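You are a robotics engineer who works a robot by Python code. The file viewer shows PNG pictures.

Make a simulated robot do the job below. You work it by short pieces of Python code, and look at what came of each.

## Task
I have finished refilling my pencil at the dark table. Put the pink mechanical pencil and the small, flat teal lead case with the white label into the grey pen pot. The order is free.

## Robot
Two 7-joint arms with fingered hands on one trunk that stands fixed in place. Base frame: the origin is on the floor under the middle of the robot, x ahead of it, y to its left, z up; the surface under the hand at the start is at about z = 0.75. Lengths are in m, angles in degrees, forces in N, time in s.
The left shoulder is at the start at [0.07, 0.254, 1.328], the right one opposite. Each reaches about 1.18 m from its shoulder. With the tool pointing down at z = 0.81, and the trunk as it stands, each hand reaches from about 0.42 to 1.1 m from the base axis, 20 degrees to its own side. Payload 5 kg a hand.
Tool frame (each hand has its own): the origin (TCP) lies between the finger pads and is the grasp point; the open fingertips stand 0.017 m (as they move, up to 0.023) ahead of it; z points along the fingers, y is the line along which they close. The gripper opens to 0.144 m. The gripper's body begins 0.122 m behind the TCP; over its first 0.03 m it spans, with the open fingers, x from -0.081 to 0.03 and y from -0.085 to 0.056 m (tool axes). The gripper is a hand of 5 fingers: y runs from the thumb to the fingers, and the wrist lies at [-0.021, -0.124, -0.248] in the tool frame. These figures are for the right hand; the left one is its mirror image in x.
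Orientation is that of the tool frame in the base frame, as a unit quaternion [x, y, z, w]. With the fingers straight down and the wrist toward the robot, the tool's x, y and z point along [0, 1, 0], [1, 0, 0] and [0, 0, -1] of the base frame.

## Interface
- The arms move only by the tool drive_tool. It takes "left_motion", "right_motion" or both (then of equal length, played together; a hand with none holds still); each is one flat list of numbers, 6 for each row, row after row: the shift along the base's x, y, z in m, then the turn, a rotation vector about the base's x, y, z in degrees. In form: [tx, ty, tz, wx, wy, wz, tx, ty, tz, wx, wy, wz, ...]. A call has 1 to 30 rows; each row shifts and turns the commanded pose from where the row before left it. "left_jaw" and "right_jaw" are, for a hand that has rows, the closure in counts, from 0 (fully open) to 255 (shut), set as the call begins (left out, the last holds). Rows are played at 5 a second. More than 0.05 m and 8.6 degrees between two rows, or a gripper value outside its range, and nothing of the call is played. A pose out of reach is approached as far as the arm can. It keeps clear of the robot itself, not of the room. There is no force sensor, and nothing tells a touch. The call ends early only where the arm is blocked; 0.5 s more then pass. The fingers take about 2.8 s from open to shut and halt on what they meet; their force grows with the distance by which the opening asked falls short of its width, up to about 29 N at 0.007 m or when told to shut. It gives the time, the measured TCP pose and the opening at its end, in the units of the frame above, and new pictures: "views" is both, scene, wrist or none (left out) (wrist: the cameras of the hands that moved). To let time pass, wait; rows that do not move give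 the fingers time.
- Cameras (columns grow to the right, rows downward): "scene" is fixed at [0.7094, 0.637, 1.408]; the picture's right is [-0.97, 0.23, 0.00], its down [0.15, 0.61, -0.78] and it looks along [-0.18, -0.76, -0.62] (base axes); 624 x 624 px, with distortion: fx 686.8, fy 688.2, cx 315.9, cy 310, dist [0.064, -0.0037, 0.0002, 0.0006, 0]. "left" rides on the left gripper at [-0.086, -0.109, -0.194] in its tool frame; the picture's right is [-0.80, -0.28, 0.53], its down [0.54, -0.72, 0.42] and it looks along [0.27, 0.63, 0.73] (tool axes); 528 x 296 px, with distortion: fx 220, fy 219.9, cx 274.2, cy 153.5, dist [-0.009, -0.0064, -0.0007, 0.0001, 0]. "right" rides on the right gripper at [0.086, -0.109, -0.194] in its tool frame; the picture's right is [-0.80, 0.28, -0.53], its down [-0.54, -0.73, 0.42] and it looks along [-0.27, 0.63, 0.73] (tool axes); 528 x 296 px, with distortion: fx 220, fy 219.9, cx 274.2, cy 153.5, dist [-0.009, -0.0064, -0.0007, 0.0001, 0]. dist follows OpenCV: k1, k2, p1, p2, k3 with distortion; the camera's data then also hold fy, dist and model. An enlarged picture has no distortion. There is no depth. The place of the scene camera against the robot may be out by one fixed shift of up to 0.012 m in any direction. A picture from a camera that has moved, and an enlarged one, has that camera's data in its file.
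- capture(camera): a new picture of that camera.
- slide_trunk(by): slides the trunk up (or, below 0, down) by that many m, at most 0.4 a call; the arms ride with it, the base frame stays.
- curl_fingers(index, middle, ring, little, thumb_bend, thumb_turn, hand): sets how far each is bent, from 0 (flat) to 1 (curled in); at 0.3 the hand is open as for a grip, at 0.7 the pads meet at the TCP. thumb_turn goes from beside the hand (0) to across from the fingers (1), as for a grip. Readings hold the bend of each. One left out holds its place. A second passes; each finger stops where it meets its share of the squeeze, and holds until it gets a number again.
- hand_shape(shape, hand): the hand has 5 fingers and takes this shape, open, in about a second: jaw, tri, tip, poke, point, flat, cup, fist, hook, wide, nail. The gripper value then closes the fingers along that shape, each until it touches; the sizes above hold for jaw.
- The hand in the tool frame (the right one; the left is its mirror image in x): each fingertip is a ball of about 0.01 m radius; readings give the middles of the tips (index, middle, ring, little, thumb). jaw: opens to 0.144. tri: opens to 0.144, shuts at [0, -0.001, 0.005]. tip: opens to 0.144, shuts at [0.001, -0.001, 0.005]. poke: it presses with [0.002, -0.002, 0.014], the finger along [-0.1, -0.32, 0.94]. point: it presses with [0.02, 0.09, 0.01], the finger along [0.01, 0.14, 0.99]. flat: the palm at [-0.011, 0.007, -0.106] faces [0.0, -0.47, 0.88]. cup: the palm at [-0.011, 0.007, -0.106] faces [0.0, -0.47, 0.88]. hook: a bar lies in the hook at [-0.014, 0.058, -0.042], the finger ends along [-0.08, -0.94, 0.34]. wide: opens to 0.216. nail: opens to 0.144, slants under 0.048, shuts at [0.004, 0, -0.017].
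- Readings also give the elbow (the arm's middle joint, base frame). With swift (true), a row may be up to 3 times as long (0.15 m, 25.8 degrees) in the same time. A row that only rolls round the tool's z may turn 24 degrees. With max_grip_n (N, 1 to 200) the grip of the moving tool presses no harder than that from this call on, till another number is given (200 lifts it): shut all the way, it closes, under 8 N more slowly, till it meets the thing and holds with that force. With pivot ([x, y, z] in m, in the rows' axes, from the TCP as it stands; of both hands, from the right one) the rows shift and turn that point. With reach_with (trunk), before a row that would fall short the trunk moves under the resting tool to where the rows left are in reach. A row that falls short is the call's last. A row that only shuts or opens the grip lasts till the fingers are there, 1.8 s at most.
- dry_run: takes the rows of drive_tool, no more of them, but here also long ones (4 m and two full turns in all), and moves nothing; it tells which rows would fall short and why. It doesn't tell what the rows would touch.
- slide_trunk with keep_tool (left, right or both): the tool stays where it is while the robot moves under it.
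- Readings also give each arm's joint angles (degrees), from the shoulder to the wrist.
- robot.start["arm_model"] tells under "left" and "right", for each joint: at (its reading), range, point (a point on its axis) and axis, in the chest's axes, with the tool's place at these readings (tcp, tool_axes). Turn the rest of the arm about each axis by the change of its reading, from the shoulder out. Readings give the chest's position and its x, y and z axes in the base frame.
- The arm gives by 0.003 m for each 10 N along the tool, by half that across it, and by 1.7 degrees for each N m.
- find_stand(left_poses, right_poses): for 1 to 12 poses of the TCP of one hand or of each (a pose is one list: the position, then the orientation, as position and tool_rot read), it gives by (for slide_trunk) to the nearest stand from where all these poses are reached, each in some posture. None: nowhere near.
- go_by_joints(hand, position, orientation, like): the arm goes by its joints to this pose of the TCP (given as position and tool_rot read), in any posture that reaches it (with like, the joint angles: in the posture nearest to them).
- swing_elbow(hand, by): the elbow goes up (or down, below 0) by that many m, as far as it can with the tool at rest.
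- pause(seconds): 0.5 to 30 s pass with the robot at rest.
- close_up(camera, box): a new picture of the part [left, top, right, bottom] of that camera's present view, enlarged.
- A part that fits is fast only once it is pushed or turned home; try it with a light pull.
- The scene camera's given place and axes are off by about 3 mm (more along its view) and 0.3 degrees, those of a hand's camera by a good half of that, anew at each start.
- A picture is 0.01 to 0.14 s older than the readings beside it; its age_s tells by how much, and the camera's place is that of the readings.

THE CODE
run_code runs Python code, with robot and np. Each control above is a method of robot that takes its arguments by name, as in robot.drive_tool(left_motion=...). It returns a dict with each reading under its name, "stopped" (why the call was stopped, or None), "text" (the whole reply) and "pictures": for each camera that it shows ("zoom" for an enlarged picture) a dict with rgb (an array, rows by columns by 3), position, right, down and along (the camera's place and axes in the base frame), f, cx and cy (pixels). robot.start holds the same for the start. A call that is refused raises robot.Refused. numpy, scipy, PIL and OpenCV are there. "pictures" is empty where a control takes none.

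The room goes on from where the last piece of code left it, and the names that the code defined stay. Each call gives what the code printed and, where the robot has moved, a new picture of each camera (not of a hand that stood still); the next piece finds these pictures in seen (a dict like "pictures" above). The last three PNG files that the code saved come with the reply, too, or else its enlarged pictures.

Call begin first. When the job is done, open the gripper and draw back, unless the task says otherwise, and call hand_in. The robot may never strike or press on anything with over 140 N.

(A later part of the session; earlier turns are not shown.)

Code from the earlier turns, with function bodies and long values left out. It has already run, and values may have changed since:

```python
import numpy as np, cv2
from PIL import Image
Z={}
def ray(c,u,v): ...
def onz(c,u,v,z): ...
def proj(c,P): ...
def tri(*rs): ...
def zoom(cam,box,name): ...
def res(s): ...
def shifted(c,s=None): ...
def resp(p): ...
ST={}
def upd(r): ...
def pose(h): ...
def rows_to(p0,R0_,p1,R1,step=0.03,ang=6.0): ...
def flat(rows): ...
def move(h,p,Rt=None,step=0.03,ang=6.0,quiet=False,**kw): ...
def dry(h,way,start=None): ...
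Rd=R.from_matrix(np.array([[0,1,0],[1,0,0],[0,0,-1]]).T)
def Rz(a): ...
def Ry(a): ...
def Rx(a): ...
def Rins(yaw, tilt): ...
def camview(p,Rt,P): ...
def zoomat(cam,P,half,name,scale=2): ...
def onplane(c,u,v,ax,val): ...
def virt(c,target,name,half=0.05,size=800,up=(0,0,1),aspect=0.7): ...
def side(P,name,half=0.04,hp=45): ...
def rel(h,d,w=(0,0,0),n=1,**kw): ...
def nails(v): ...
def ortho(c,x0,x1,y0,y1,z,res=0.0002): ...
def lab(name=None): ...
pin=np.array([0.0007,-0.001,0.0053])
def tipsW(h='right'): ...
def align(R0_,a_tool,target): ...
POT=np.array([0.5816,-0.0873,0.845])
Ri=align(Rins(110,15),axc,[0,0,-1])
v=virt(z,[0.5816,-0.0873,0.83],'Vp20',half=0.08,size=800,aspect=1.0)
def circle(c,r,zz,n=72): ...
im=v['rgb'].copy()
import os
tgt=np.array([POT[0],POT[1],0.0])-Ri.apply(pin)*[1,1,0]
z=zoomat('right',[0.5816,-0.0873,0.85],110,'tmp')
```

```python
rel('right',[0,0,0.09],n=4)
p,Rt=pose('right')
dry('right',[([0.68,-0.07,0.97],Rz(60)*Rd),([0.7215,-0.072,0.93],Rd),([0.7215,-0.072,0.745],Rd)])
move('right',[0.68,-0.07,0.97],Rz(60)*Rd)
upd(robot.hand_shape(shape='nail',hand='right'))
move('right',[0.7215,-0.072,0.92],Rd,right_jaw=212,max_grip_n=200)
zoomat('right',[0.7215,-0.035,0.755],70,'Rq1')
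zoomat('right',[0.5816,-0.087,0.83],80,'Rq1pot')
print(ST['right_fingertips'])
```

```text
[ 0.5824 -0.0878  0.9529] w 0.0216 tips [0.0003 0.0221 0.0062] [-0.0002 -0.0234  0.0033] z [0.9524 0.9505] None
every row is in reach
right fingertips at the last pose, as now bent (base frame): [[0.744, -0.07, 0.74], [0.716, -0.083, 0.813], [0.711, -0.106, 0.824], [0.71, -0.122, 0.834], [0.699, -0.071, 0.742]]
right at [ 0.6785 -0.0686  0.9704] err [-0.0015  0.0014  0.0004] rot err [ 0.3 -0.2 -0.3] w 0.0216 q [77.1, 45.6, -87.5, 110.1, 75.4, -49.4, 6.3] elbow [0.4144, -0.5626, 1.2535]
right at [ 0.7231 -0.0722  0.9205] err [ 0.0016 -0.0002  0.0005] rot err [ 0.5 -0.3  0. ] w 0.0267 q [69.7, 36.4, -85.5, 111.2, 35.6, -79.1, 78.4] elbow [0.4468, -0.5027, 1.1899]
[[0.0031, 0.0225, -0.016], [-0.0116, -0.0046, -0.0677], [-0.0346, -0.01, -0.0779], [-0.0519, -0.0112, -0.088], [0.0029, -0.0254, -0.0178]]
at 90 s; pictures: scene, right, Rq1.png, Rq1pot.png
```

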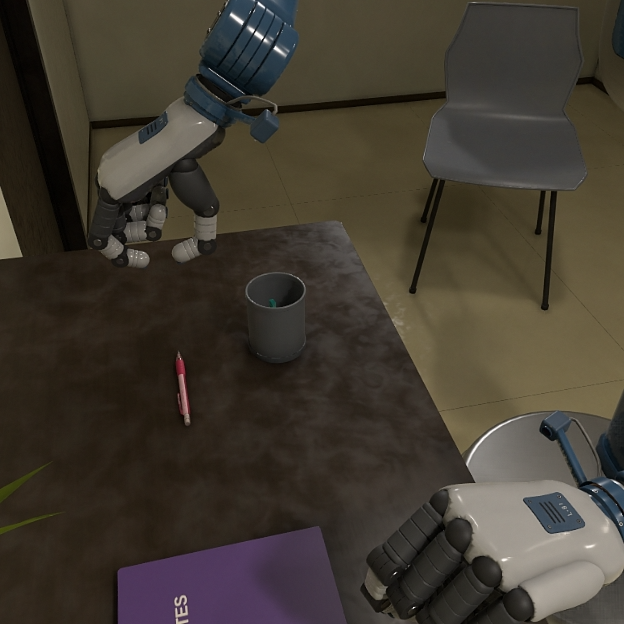

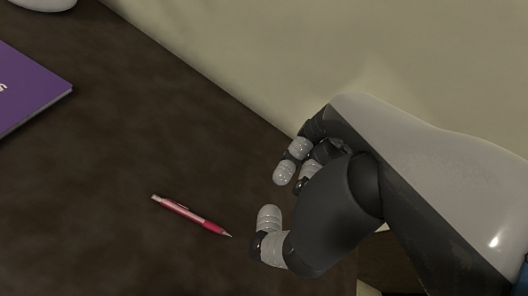

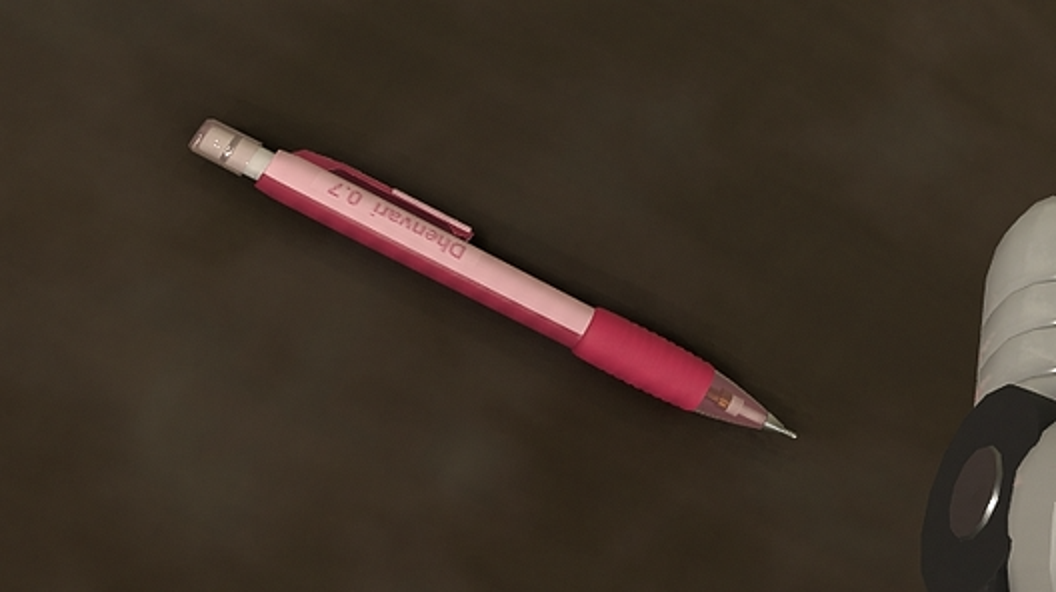

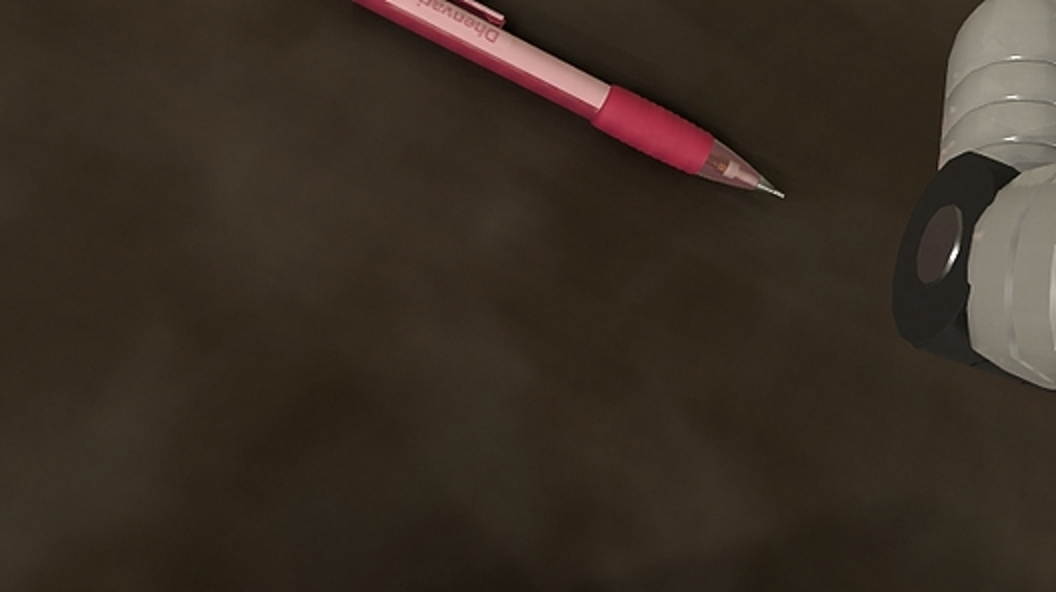

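```python
c=Z['Rq1']
tip,e=tri(ray(c,796/2,436/2),ray(Z['Lpen'],359,93.5),ray(Z['Rpen'],197.5,106),ray(Z['Vp20'],800,536)); print('tip',tip,e)
print(tri(ray(c,796/2,436/2),ray(Z['Rpen'],197.5,106)))
zz=0.7558
for n,(u,v) in dict(tip=(796,436),g0=(703,390),g1=(586,332),bend=(268,171),end=(201,136)).items(): print(n,onz(c,u/2,v/2,zz))
print('grip dia',np.linalg.norm(onz(c,661/2,338/2,zz)-onz(c,637/2,387/2,zz)))
move('right',[0.7225,-0.071,0.84],Rd,step=0.02)
move('right',[0.7225,-0.071,0.775],Rd,step=0.012)
zoomat('right',[0.7215,-0.045,0.76],70,'Rq2')
zoomat('scene',[0.7215,-0.06,0.77],52,'Sq2')
print(tipsW())
```

```text
tip [ 0.7214 -0.1003  0.7543] [0.0008432211191256253, 0.0014749674458875018, 0.0022667306824229526, 0.0003727769764916957]
(array([ 0.722 , -0.1005,  0.7553]), [0.0014706879162484495, 0.0014706879162483418])
tip [ 0.7204 -0.1004  0.7558]
g0 [ 0.7199 -0.0771  0.7558]
g1 [ 0.7193 -0.0488  0.7558]
bend [0.7186 0.0224 0.7558]
end [0.7186 0.0366 0.7558]
grip dia 0.011165472230853991
right at [ 0.7213 -0.0703  0.8398] err [-0.0012  0.0007 -0.0002] rot err [-0.4  0.2  0.2] w 0.0239 q [64.3, 34.6, -88.2, 106.1, 29.5, -74.6, 79.4] elbow [0.4374, -0.4944, 1.1535]
right at [ 0.722  -0.0703  0.776 ] err [-0.0005  0.0007  0.001 ] rot err [-0.2 -0.1 -0.2] w 0.0239 q [60.5, 33.1, -90.6, 101.2, 24.5, -69.9, 81.7] elbow [0.4287, -0.4804, 1.1257]
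[[ 0.7455 -0.0665  0.7903]
 [ 0.6977 -0.0675  0.7936]]
at 93 s; pictures: scene, right, Rq2.png, Sq2.png
```

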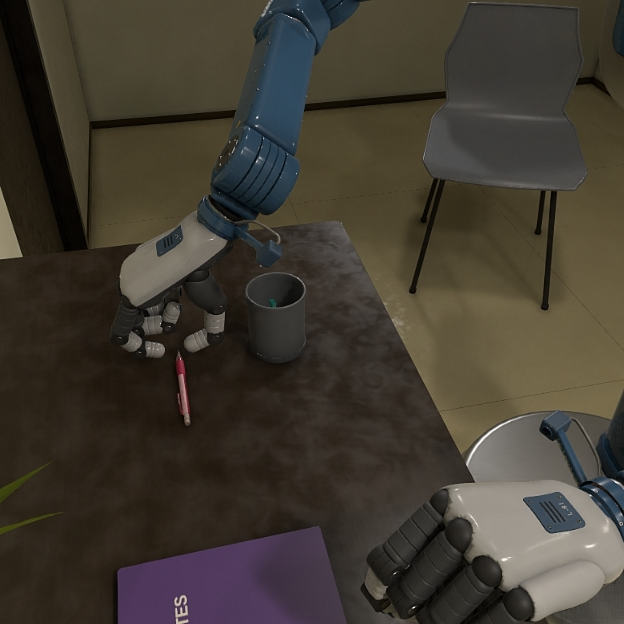

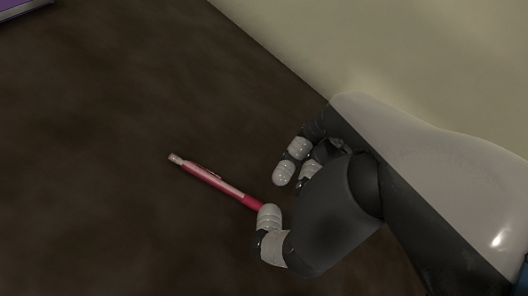

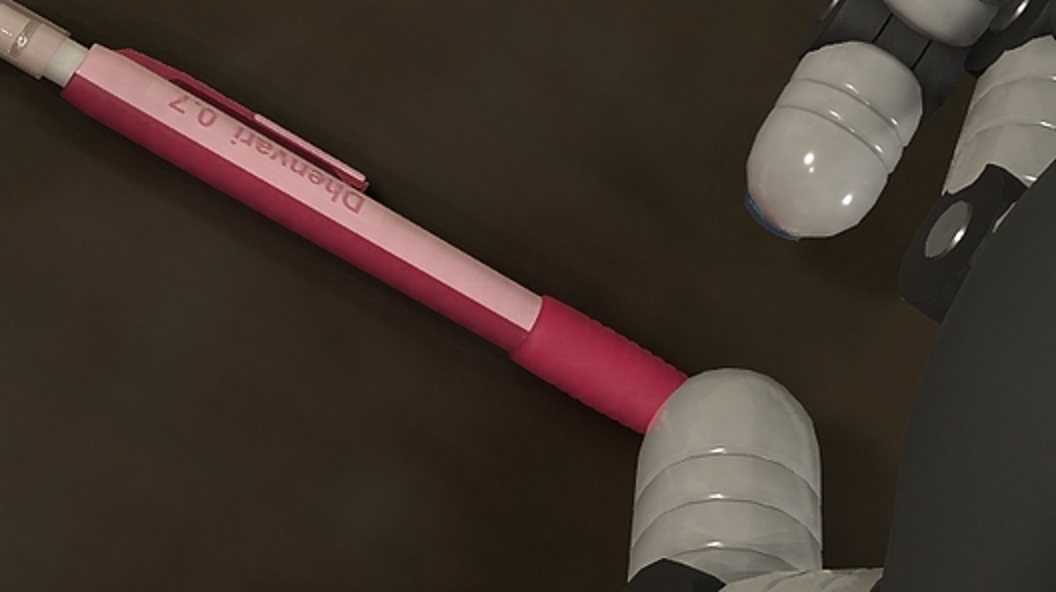

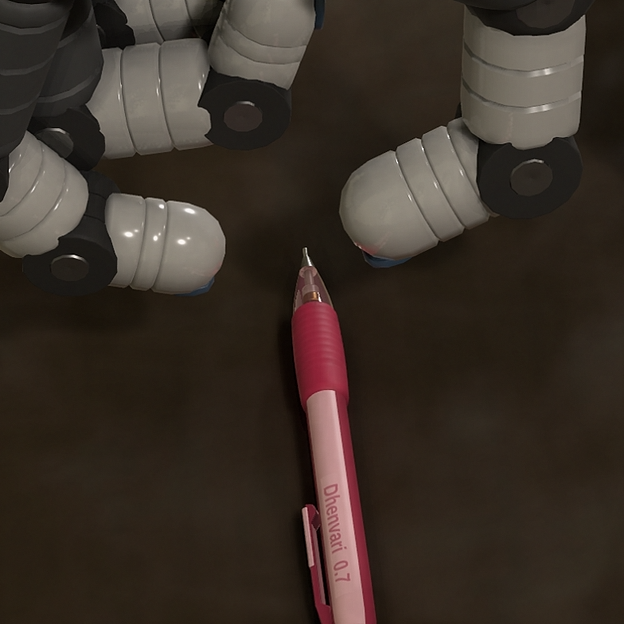

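```python
c=Z['Rq2']
print([onz(c,u/2,v/2,0.755) for u,v in ((529,325),(655,397),(78,68))])
print(tri(ray(c,529/2,325/2),ray(Z['Rq1'],585/2,331/2),ray(Z['Sq2'],325,397)))
T=tipsW(); print('scene tips proj',proj(Z['Sq2'],T), 'seen',onplane(Z['Sq2'],180,247,1,T[0,1]),onplane(Z['Sq2'],390,203,1,T[1,1]),'grip',onz(Z['Sq2'],320,355,0.755))
rel('right',[-0.0005,0.001,-0.018],w=[0,-3,0],n=3); print(tipsW())
rel('right',[0,0,-0.007],n=2); print(tipsW())
zoomat('right',[0.7215,-0.055,0.76],55,'Rq3')
zoomat('scene',[0.7215,-0.06,0.76],52,'Sq3')
```

```text
[array([ 0.72  , -0.0483,  0.755 ]), array([ 0.7202, -0.0705,  0.755 ]), array([0.7193, 0.0228, 0.755 ])]
(array([ 0.7208, -0.0489,  0.7535]), [0.00020934473345058508, 0.0006202607963622815, 0.0006391607223267608])
scene tips proj [[188.2592 242.2388]
 [403.1442 195.2681]] seen [ 0.7474 -0.0665  0.7893] [ 0.7008 -0.0675  0.7919] grip [ 0.7212 -0.0618  0.755 ]
[ 0.723  -0.0708  0.7567] w 0.0239 tips [ 0.0038  0.0235 -0.0143] [ 0.0027 -0.0243 -0.0176] z [0.7723 0.7729] None
[[ 0.7457 -0.067   0.7723]
 [ 0.6978 -0.068   0.7729]]
[ 0.7225 -0.0703  0.7497] w 0.0239 tips [ 0.0038  0.0235 -0.0143] [ 0.0027 -0.0243 -0.0176] z [0.7652 0.766 ] None
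[[ 0.7452 -0.0664  0.7652]
 [ 0.6973 -0.0675  0.766 ]]
at 95 s; pictures: scene, right, Rq3.png, Sq3.png
```

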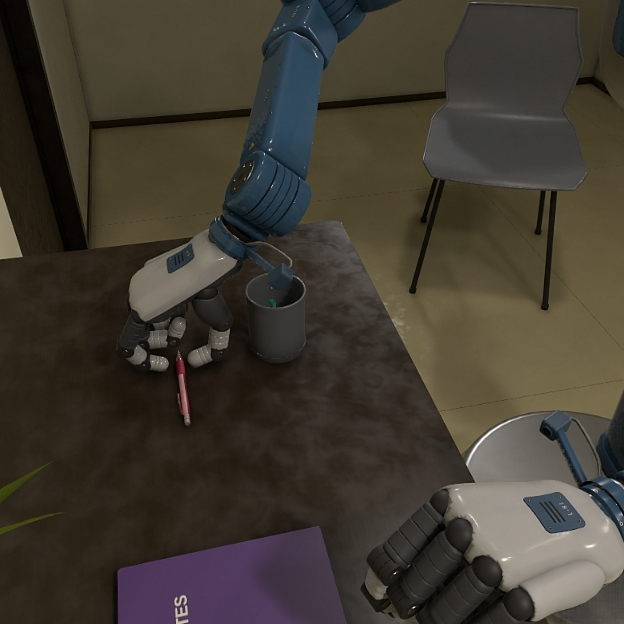

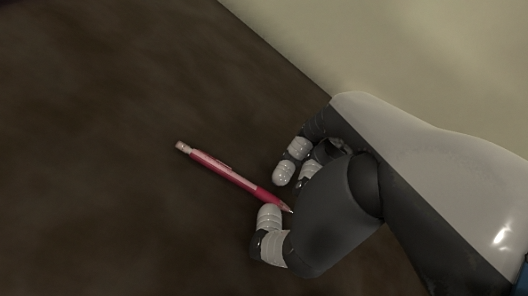

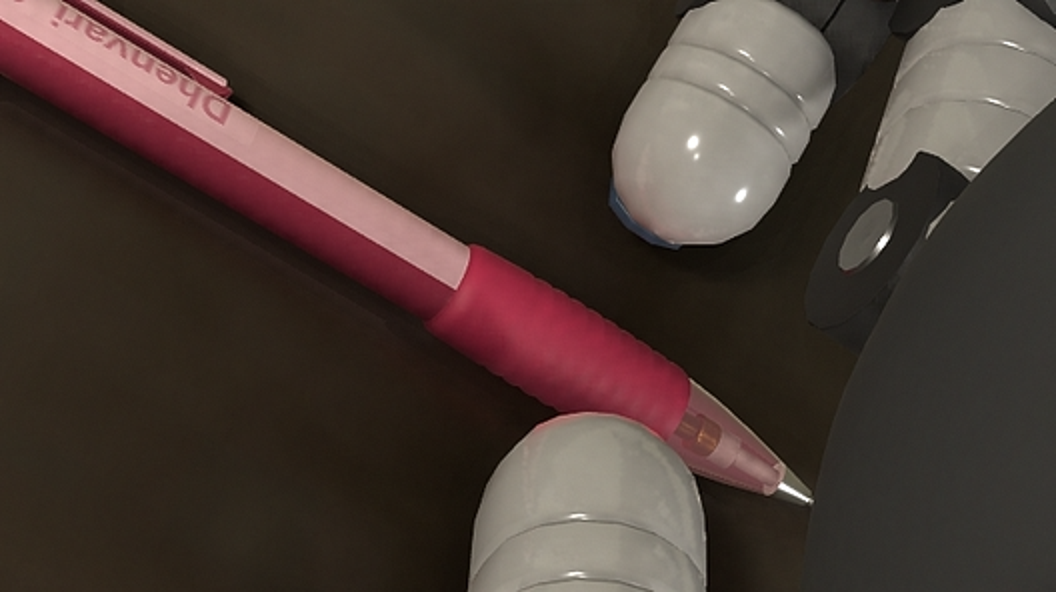

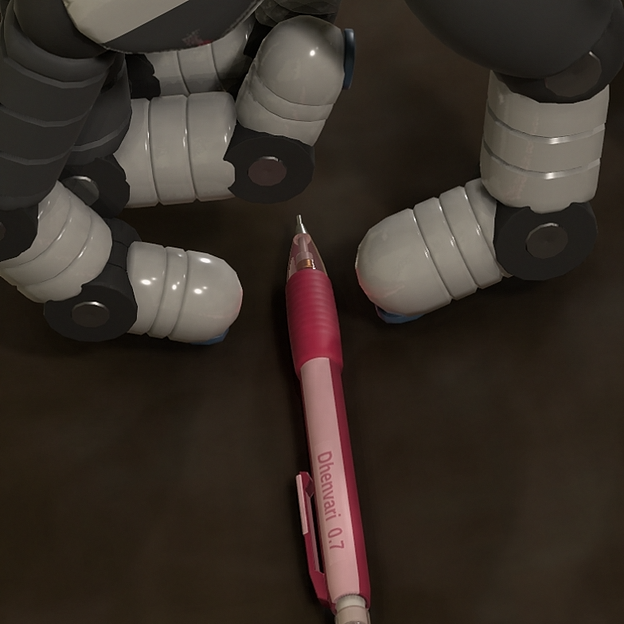

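```python
rel('right',[-0.0017,0,-0.0015])
ft0=np.array(ST['right_fingertips'])[[0,4]]
for i in range(5):
    rel('right',[0,0,-0.0011])
    d=np.abs(np.array(ST['right_fingertips'])[[0,4]]-ft0).max()
    if d>0.0002: print('touch',d); break
print(tipsW())
zoomat('right',[0.7215,-0.055,0.76],55,'Rq4')
zoomat('scene',[0.7215,-0.06,0.76],52,'Sq4')
```

```text
[ 0.7206 -0.0688  0.7486] w 0.0239 tips [ 0.0038  0.0235 -0.0143] [ 0.0027 -0.0243 -0.0176] z [0.7642 0.7648] None
[ 0.7224 -0.0694  0.7488] w 0.0239 tips [ 0.0038  0.0235 -0.0143] [ 0.0027 -0.0243 -0.0176] z [0.7643 0.7651] None
[ 0.7209 -0.0697  0.7471] w 0.0239 tips [ 0.0038  0.0235 -0.0143] [ 0.0027 -0.0243 -0.0176] z [0.7626 0.7634] None
[ 0.721  -0.0697  0.7454] w 0.0239 tips [ 0.0038  0.0235 -0.0143] [ 0.0027 -0.0243 -0.0176] z [0.7609 0.7617] None
[ 0.7214 -0.0694  0.7454] w 0.0239 tips [ 0.0038  0.0235 -0.0143] [ 0.0027 -0.0243 -0.0176] z [0.7609 0.7617] None
[ 0.7213 -0.0695  0.7452] w 0.0239 tips [ 0.004   0.0228 -0.0155] [ 0.0032 -0.0224 -0.0178] z [0.7619 0.7618] None
touch 0.001899999999999999
[[ 0.7433 -0.0655  0.7619]
 [ 0.698  -0.0662  0.7618]]
at 98 s; pictures: scene, right, Rq4.png, Sq4.png
```

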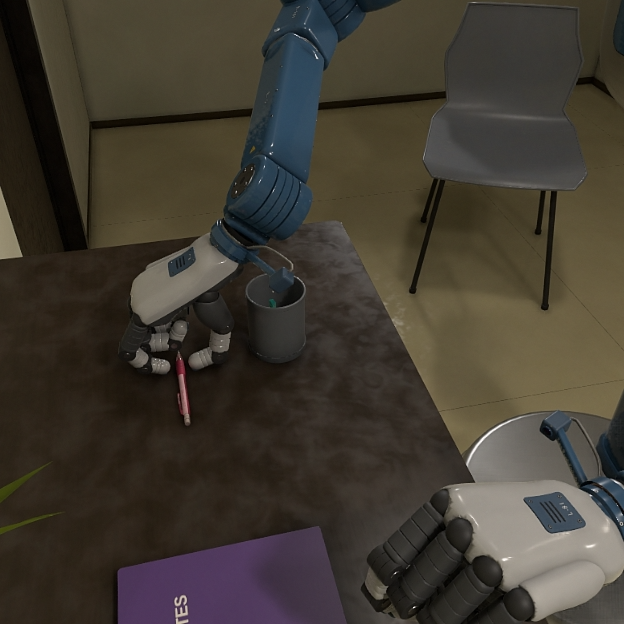

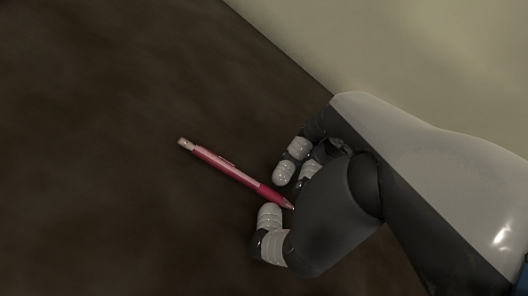

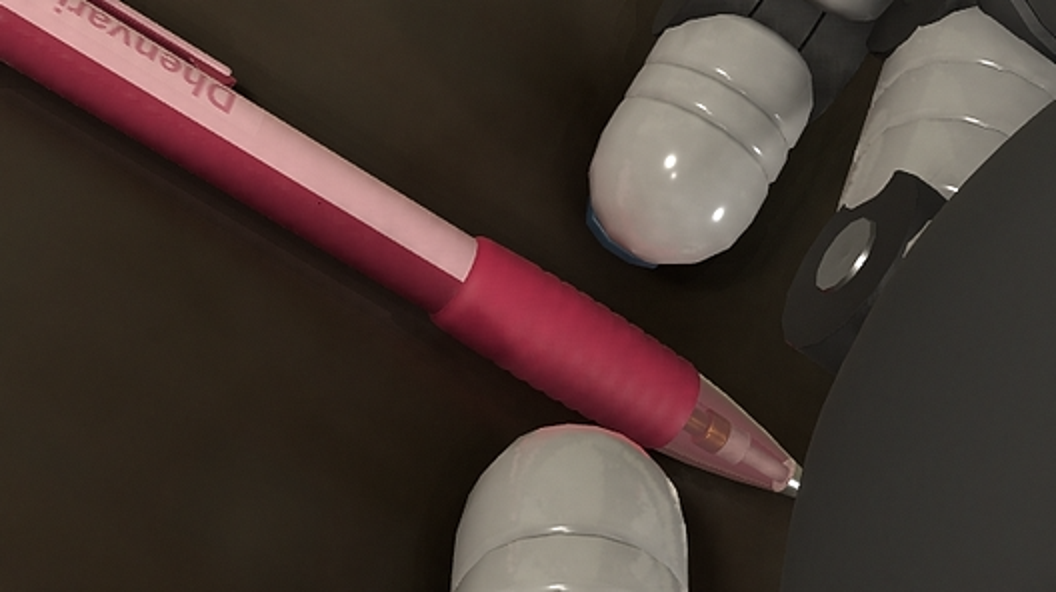

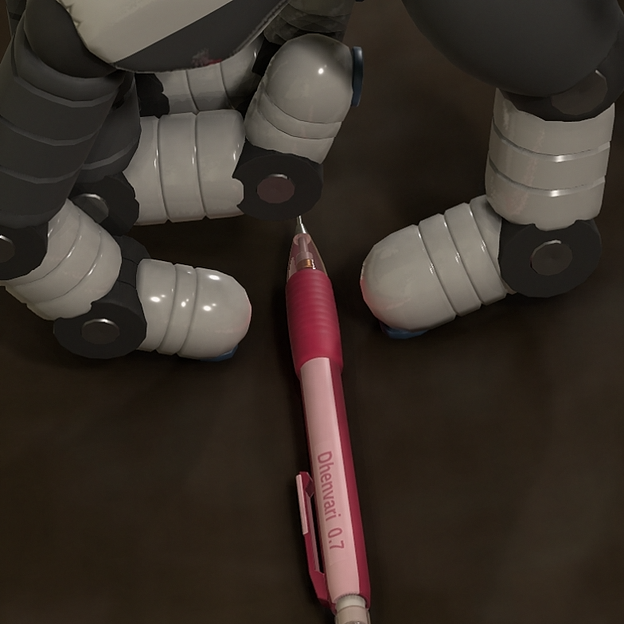

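```python
rel('right',[0,0,0],n=5,right_jaw=255,max_grip_n=5)
zoomat('scene',[0.7215,-0.045,0.76],65,'Sq5')
BOX2=[165,125,315,225]
def pen(name=None):
    z=robot.close_up(camera='right',box=BOX2)['pictures']['zoom']; im=z['rgb'].astype(int)
    m=((im[...,0]-im[...,1]>35)&(im[...,2]>im[...,1]-5)).astype(np.uint8)
    ys,xs=np.nonzero(m)
    if name: Image.fromarray(z['rgb']).resize((1056,592),Image.BICUBIC).save(name+'.png'); Z[name]=z
    if len(xs)<50: return None
    k=np.polyfit(xs,ys,1); return round(float(np.degrees(np.arctan(k[0]))),2),round(float(xs.mean()),1),round(float(ys.mean()),1),len(xs)
print(pen())
rel('right',[0,0,0.014],n=3); print(pen('Rq5'))
zoomat('scene',[0.7215,-0.045,0.77],65,'Sq6')
```

```text
[ 0.7215 -0.0697  0.7444] w 0.006 tips [ 0.0046  0.0115 -0.0156] [ 0.0031 -0.0159 -0.0186] z [0.7606 0.7621] None
(29.66, 252.2, 146.6, 7900)
[ 0.7213 -0.0711  0.7564] w 0.0036 tips [ 0.0048  0.0103 -0.0163] [ 0.0036 -0.0149 -0.0179] z [0.7732 0.7735] None
(25.64, 235.6, 154.0, 7180)
at 100 s; pictures: scene, right, Sq5.png, Rq5.png, Sq6.png
```

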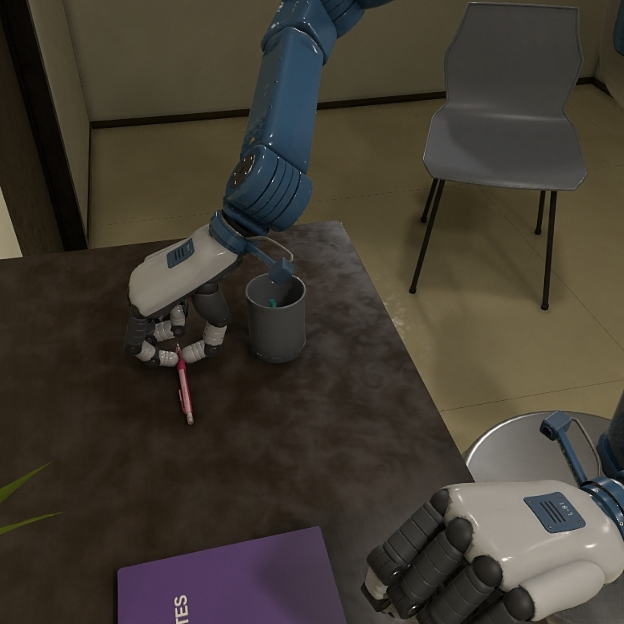

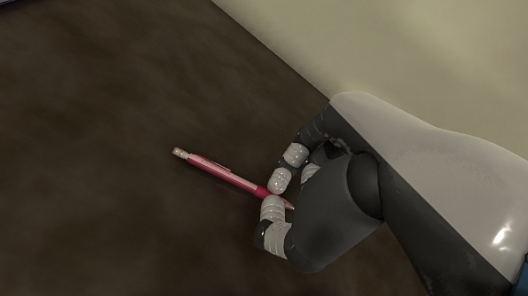

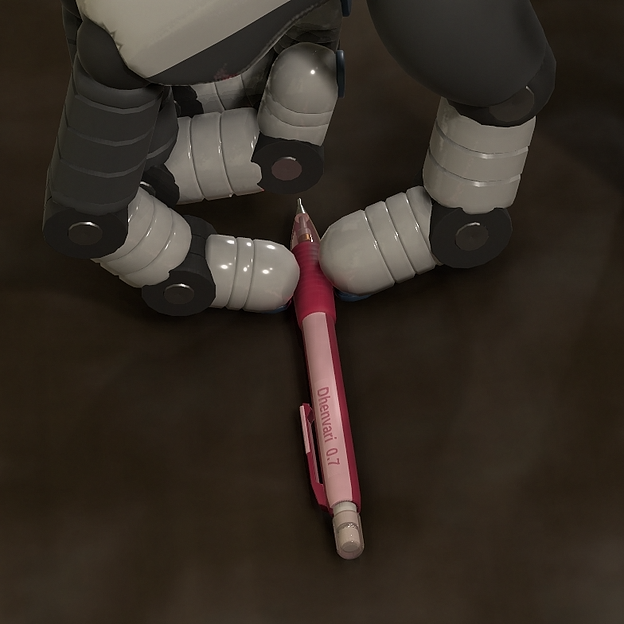

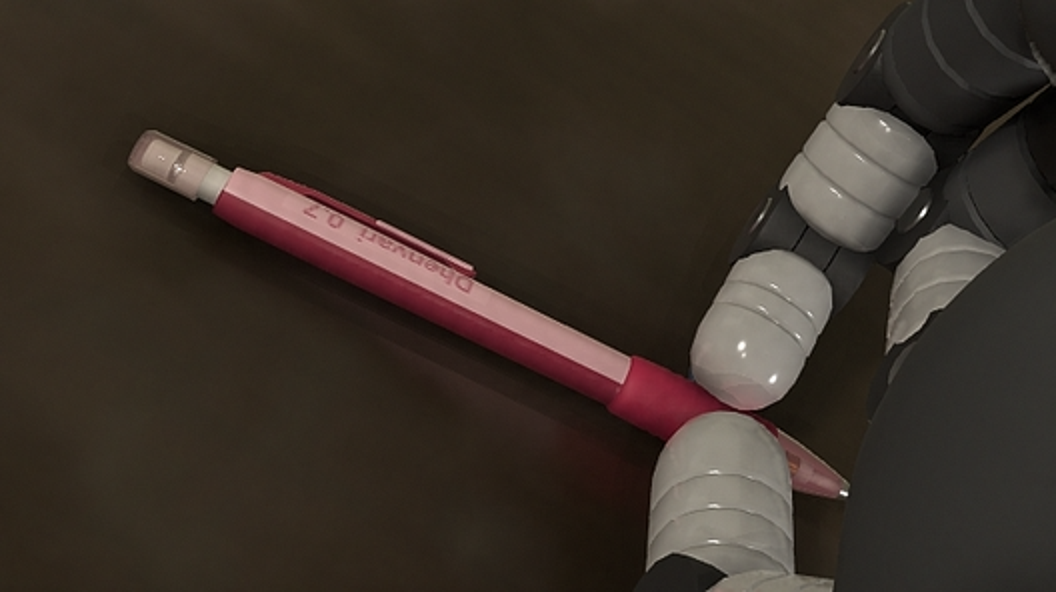

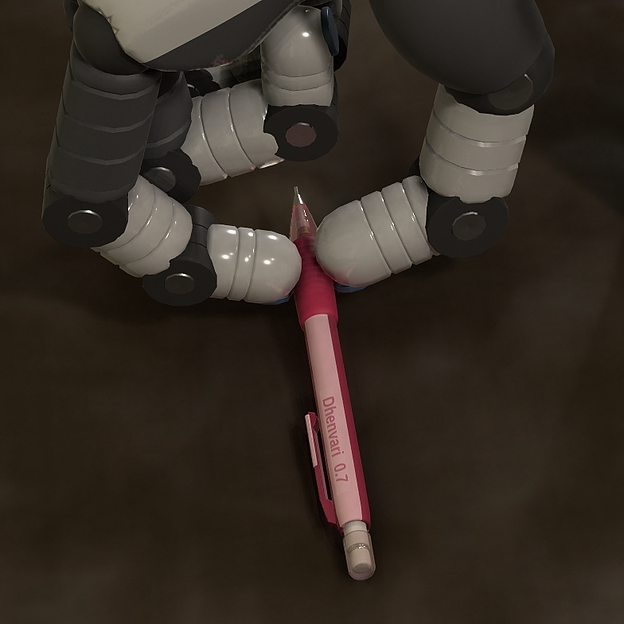

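```python
rel('right',[0,0,0.010],n=2); print(pen('Rq7'))
zoomat('scene',[0.7215,-0.045,0.77],65,'Sq7')
```

```text
[ 0.7207 -0.0691  0.7684] w 0.0034 tips [ 0.0048  0.0103 -0.0163] [ 0.0036 -0.0149 -0.0179] z [0.7852 0.7855] None
(25.45, 237.8, 156.0, 7128)
at 101 s; pictures: scene, right, Rq7.png, Sq7.png
```

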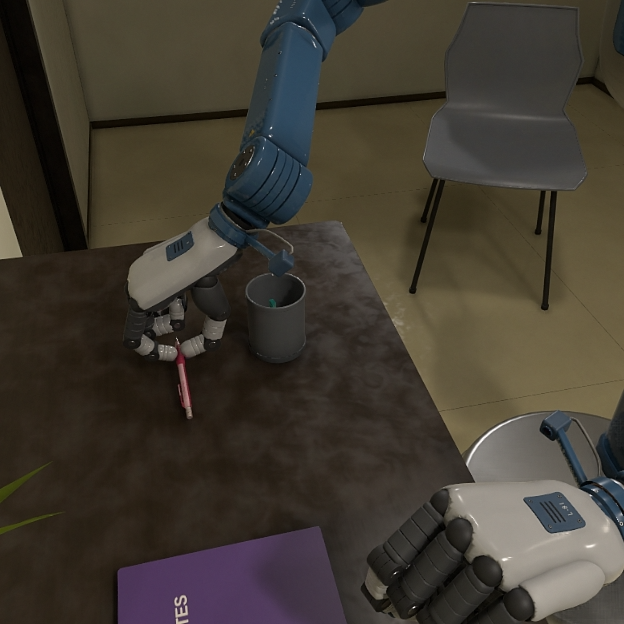

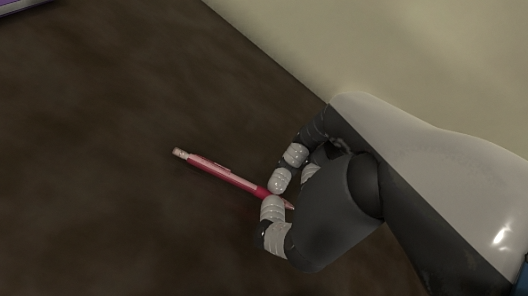

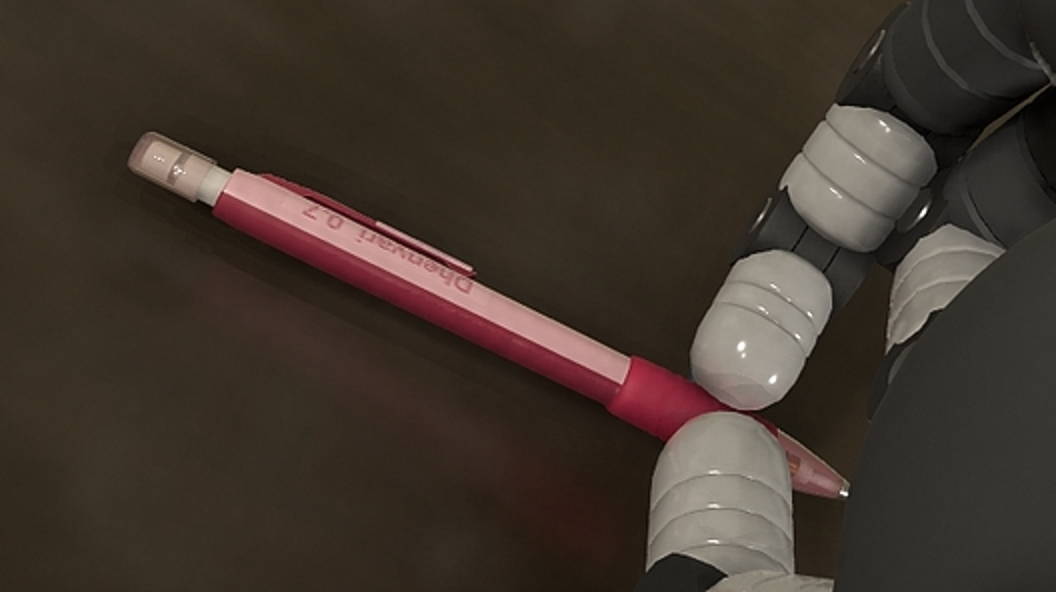

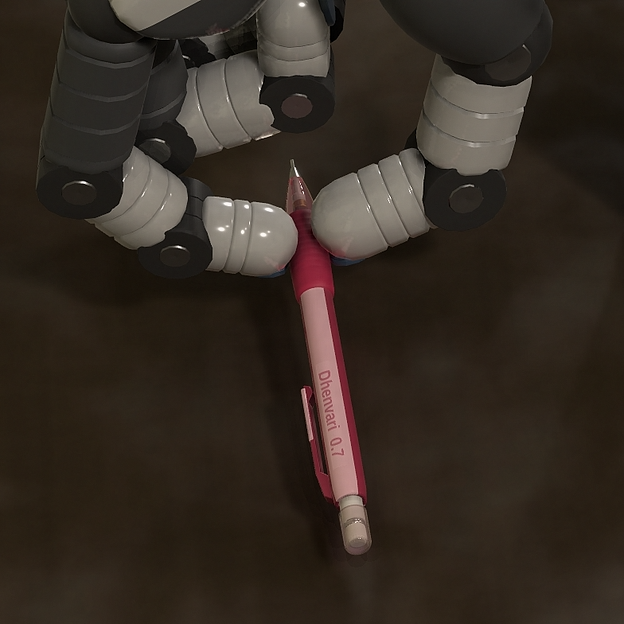

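```python
p,Rt=pose('right')
P=[]
for a,b in (((134,148),(358,545)),((846,491),(295,176)),((622,382),(315,290)),((226,192),(350,500))):
    q,e=tri(ray(Z['Rq7'],a[0]/2,a[1]/2),ray(Z['Sq7'],*b)); P.append(Rt.inv().apply(q-p)); print(q,e,P[-1])
upd(robot.pause(seconds=5)); print(pen('Rq8'),ST['right_grip_width'],ST['right_fingertips'])
```

```text
[0.7171 0.0378 0.7622] [3.424678940877197e-05, 3.42467894087168e-05] [ 0.1069 -0.0043  0.0057]
[ 0.7211 -0.0941  0.7784] [0.0003779906336592363, 0.0003779906336592515] [-0.0251  0.001  -0.0099]
[ 0.7194 -0.0488  0.7742] [0.00013245555532839676, 0.00013245555532814308] [ 0.0203 -0.0011 -0.0059]
[0.7177 0.0226 0.7636] [0.00012870655848602148, 0.00012870655848607525] [ 0.0917 -0.0035  0.0043]
(26.09, 240.6, 155.7, 6749) 0.0024 [[0.0053, 0.0105, -0.0152], [-0.012, -0.0033, -0.0809], [-0.0357, -0.0063, -0.091], [-0.0521, -0.0089, -0.0977], [0.0028, -0.0142, -0.018]]
at 106 s; pictures: scene, Rq8.png
```

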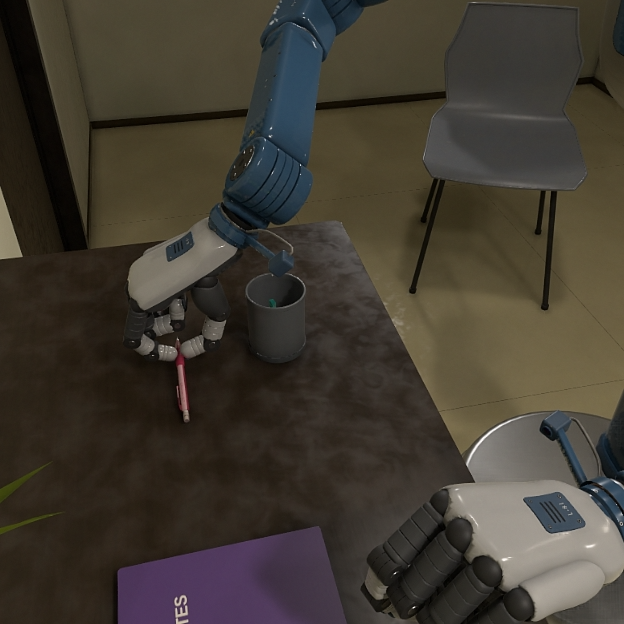

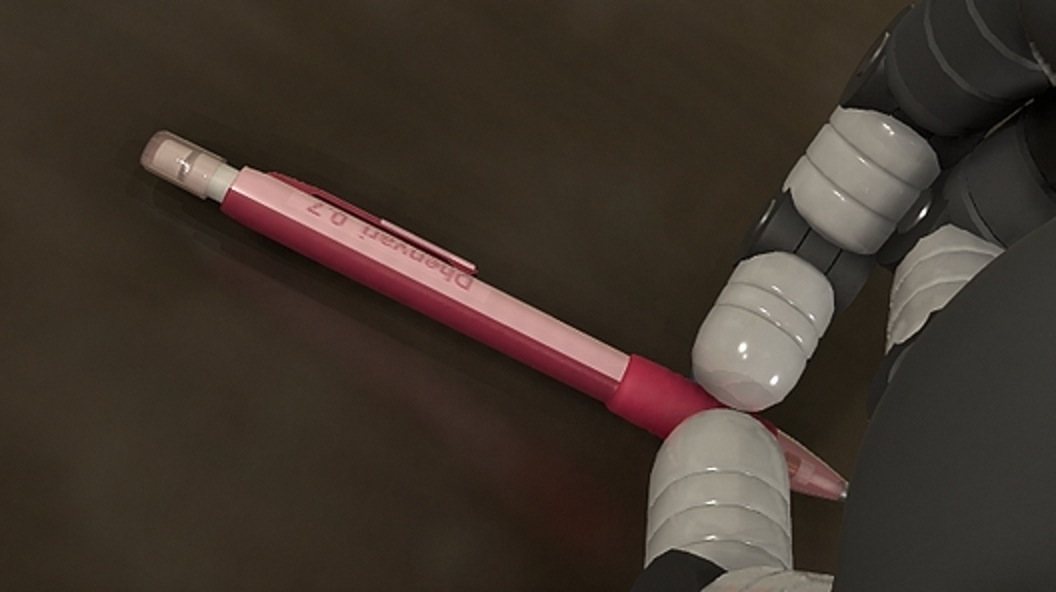

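```python
zoomat('scene',[0.7215,-0.035,0.77],65,'Sq8')
zoomat('scene',[0.7215,-0.066,0.778],26,'Sq8b')
z=zoomat('left',[0.7215,-0.03,0.77],45,'tmp'); os.remove('tmp.png'); virt(z,[0.7215,-0.03,0.77],'Vq8',half=0.09)
```

```text
at 106 s; pictures: Sq8.png, Sq8b.png, Vq8.png
```

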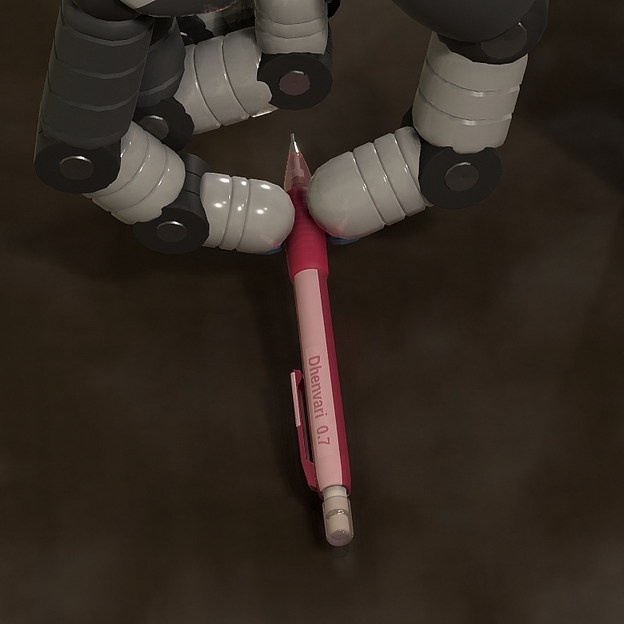

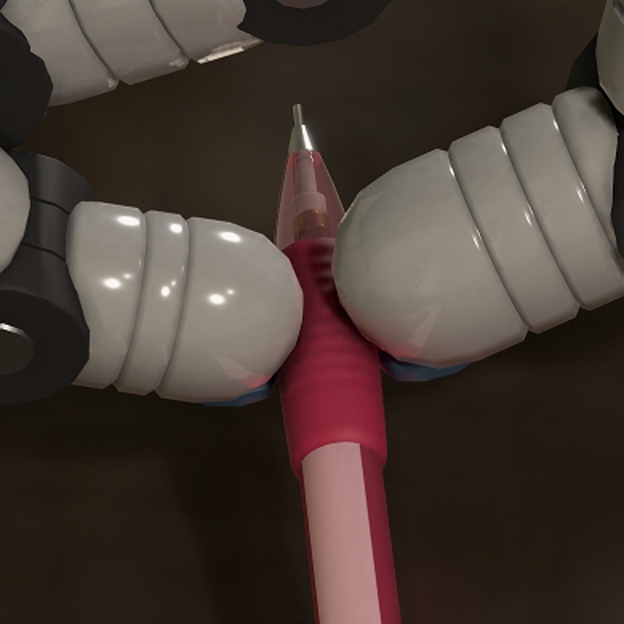

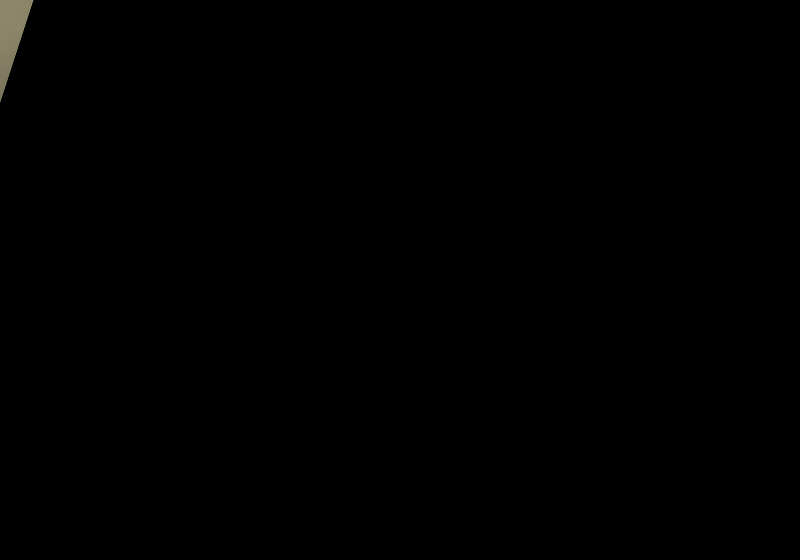

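```python
p,Rt=pose('right')
P=[]
for a,b in (((147,150),(339,535)),((846,490),(294,150))):
    q,e=tri(ray(Z['Rq8'],a[0]/2,a[1]/2),ray(Z['Sq8'],*b)); P.append(q); print(q,e,Rt.inv().apply(q-p))
d=P[0]-P[1]; tilt=np.degrees(np.arcsin(-d[2]/np.linalg.norm(d))); print('droop',tilt)
tilt=float(np.clip(tilt,5,10))
dy=0.207-p[1]
w=np.array([0.4,0.8,1,1,1,1,1,1,1,1,0.8,0.4]); w/=w.sum()
rows=[]
for i,k in enumerate(w):
    rows.append([0.008*k,dy*k,0.001 if i<3 else 0,tilt/3 if i<3 else 0,0,0])
rows=rows[:4]
r=upd(robot.drive_tool(right_motion=flat(rows))); print(pose('right')[0],ST['right_grip_width'],pen('Rq9'))
z=zoomat('left',pose('right')[0]+[0,0.07,0],75,'tmp'); os.remove('tmp.png'); virt(z,pose('right')[0]+[0,0.09,0],'Vq9',half=0.1)
rest=[[0.008*k,dy*k,0,0,0,0] for k in w[4:]]
```

```text
[0.7215 0.0363 0.7562] [0.00028911480623212217, 0.0002891148062319742] [0.1056 0.0002 0.0114]
[ 0.7204 -0.0935  0.7794] [0.00028830172747494734, 0.0002883017274749228] [-0.0243  0.0003 -0.0113]
droop 10.165764629502277
[0.7222 0.0152 0.7693] 0.0024 (26.22, 238.5, 154.6, 7178)
at 107 s; pictures: scene, right, Rq9.png, Vq9.png
```

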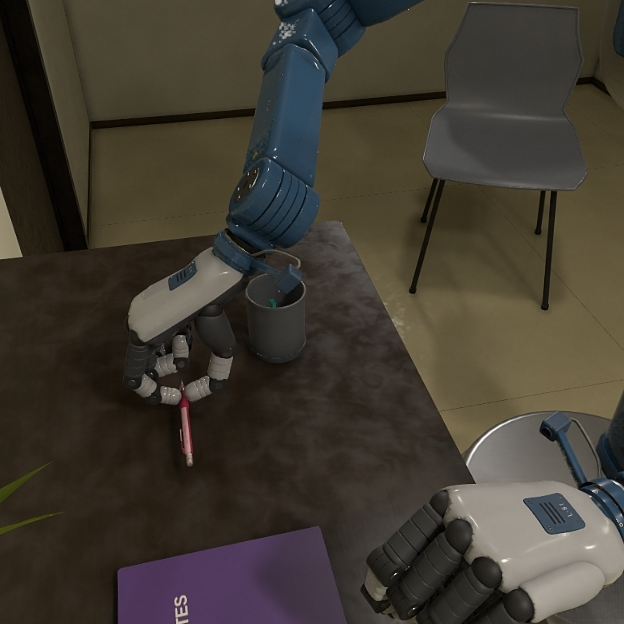

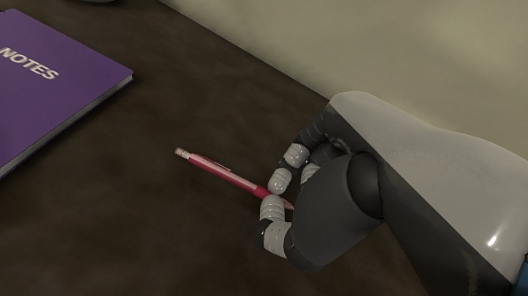

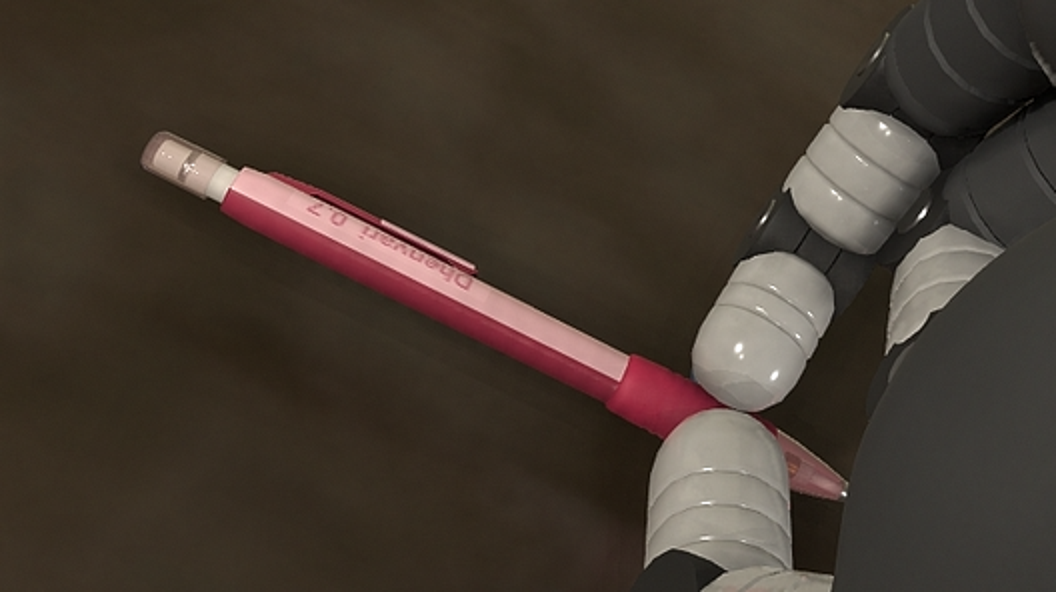

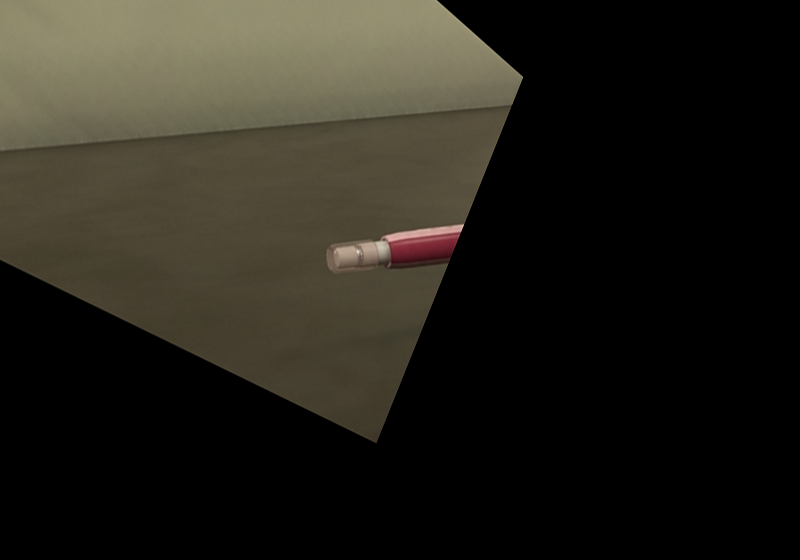

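```python
q,e=tri(ray(Z['Rq9'],147/2,151/2),ray(Z['Vq9'],330,259)); print(q,e)
if q[2]>0.772:
    r=upd(robot.drive_tool(right_motion=flat(rest))); print(pose('right')[0],ST['right_grip_width'],pen('Rq10'))
    side([0.73,0.25,0.772],'Vq10',half=0.09,hp=80)
```

```text
[0.7244 0.1224 0.776 ] [0.0006430939479187146, 0.0006430939479188448]
[0.7303 0.2073 0.77  ] 0.0021 (26.06, 236.2, 153.4, 7675)
at 109 s; pictures: scene, right, Rq10.png, Vq10.png
```

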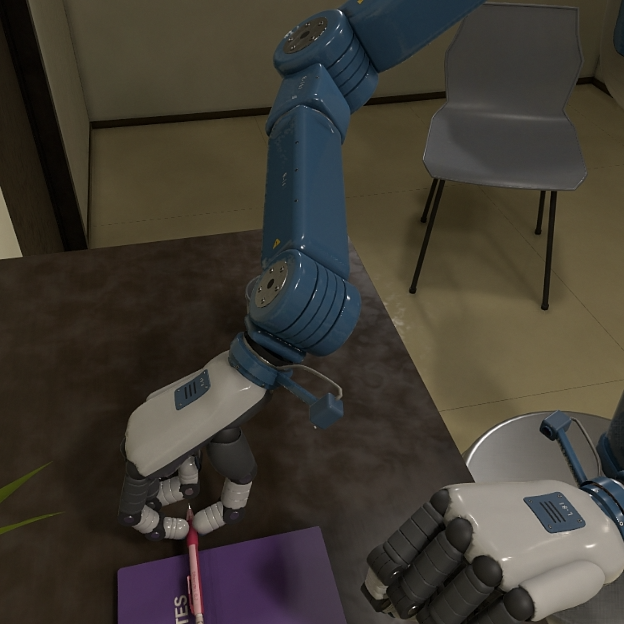

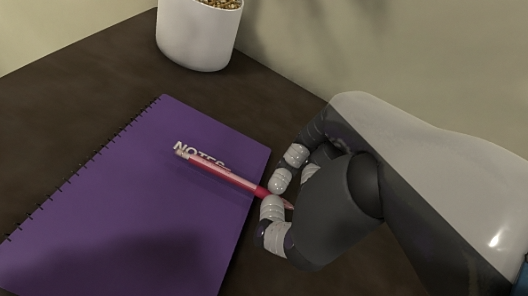

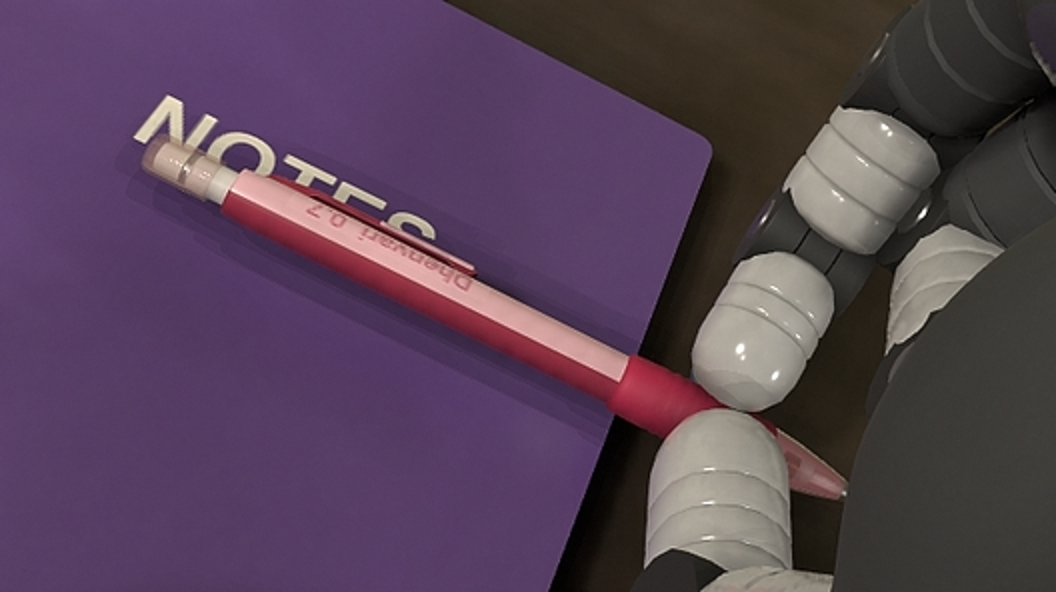

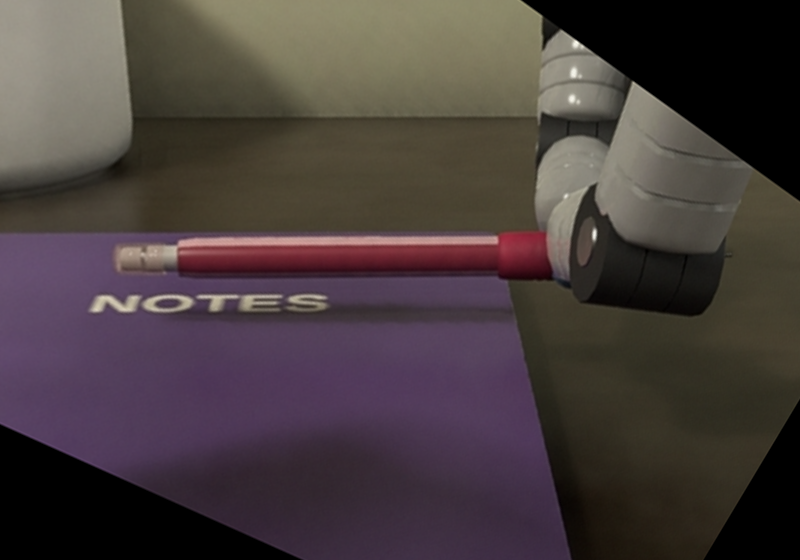

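```python
for a,b in (((147,153),(116,259)),((622,383),(498,256))): print(tri(ray(Z['Rq10'],a[0]/2,a[1]/2),ray(Z['Vq10'],*b)))
rel('right',[0,0,-0.009],n=3); print(pen())
side([0.73,0.25,0.768],'Vq11',half=0.09,hp=80)
```

```text
(array([0.7312, 0.3134, 0.7768]), [0.00030159117511684006, 0.0003015911751167951])
(array([0.7305, 0.2268, 0.7776]), [0.0012119517419178836, 0.001211951741917877])
[0.7298 0.2064 0.7609] w 0.0021 tips [ 0.0048  0.0098 -0.0165] [ 0.0028 -0.0142 -0.018 ] z [0.7784 0.7784] None
(26.11, 236.7, 153.5, 7712)
at 110 s; pictures: scene, right, Vq11.png
```

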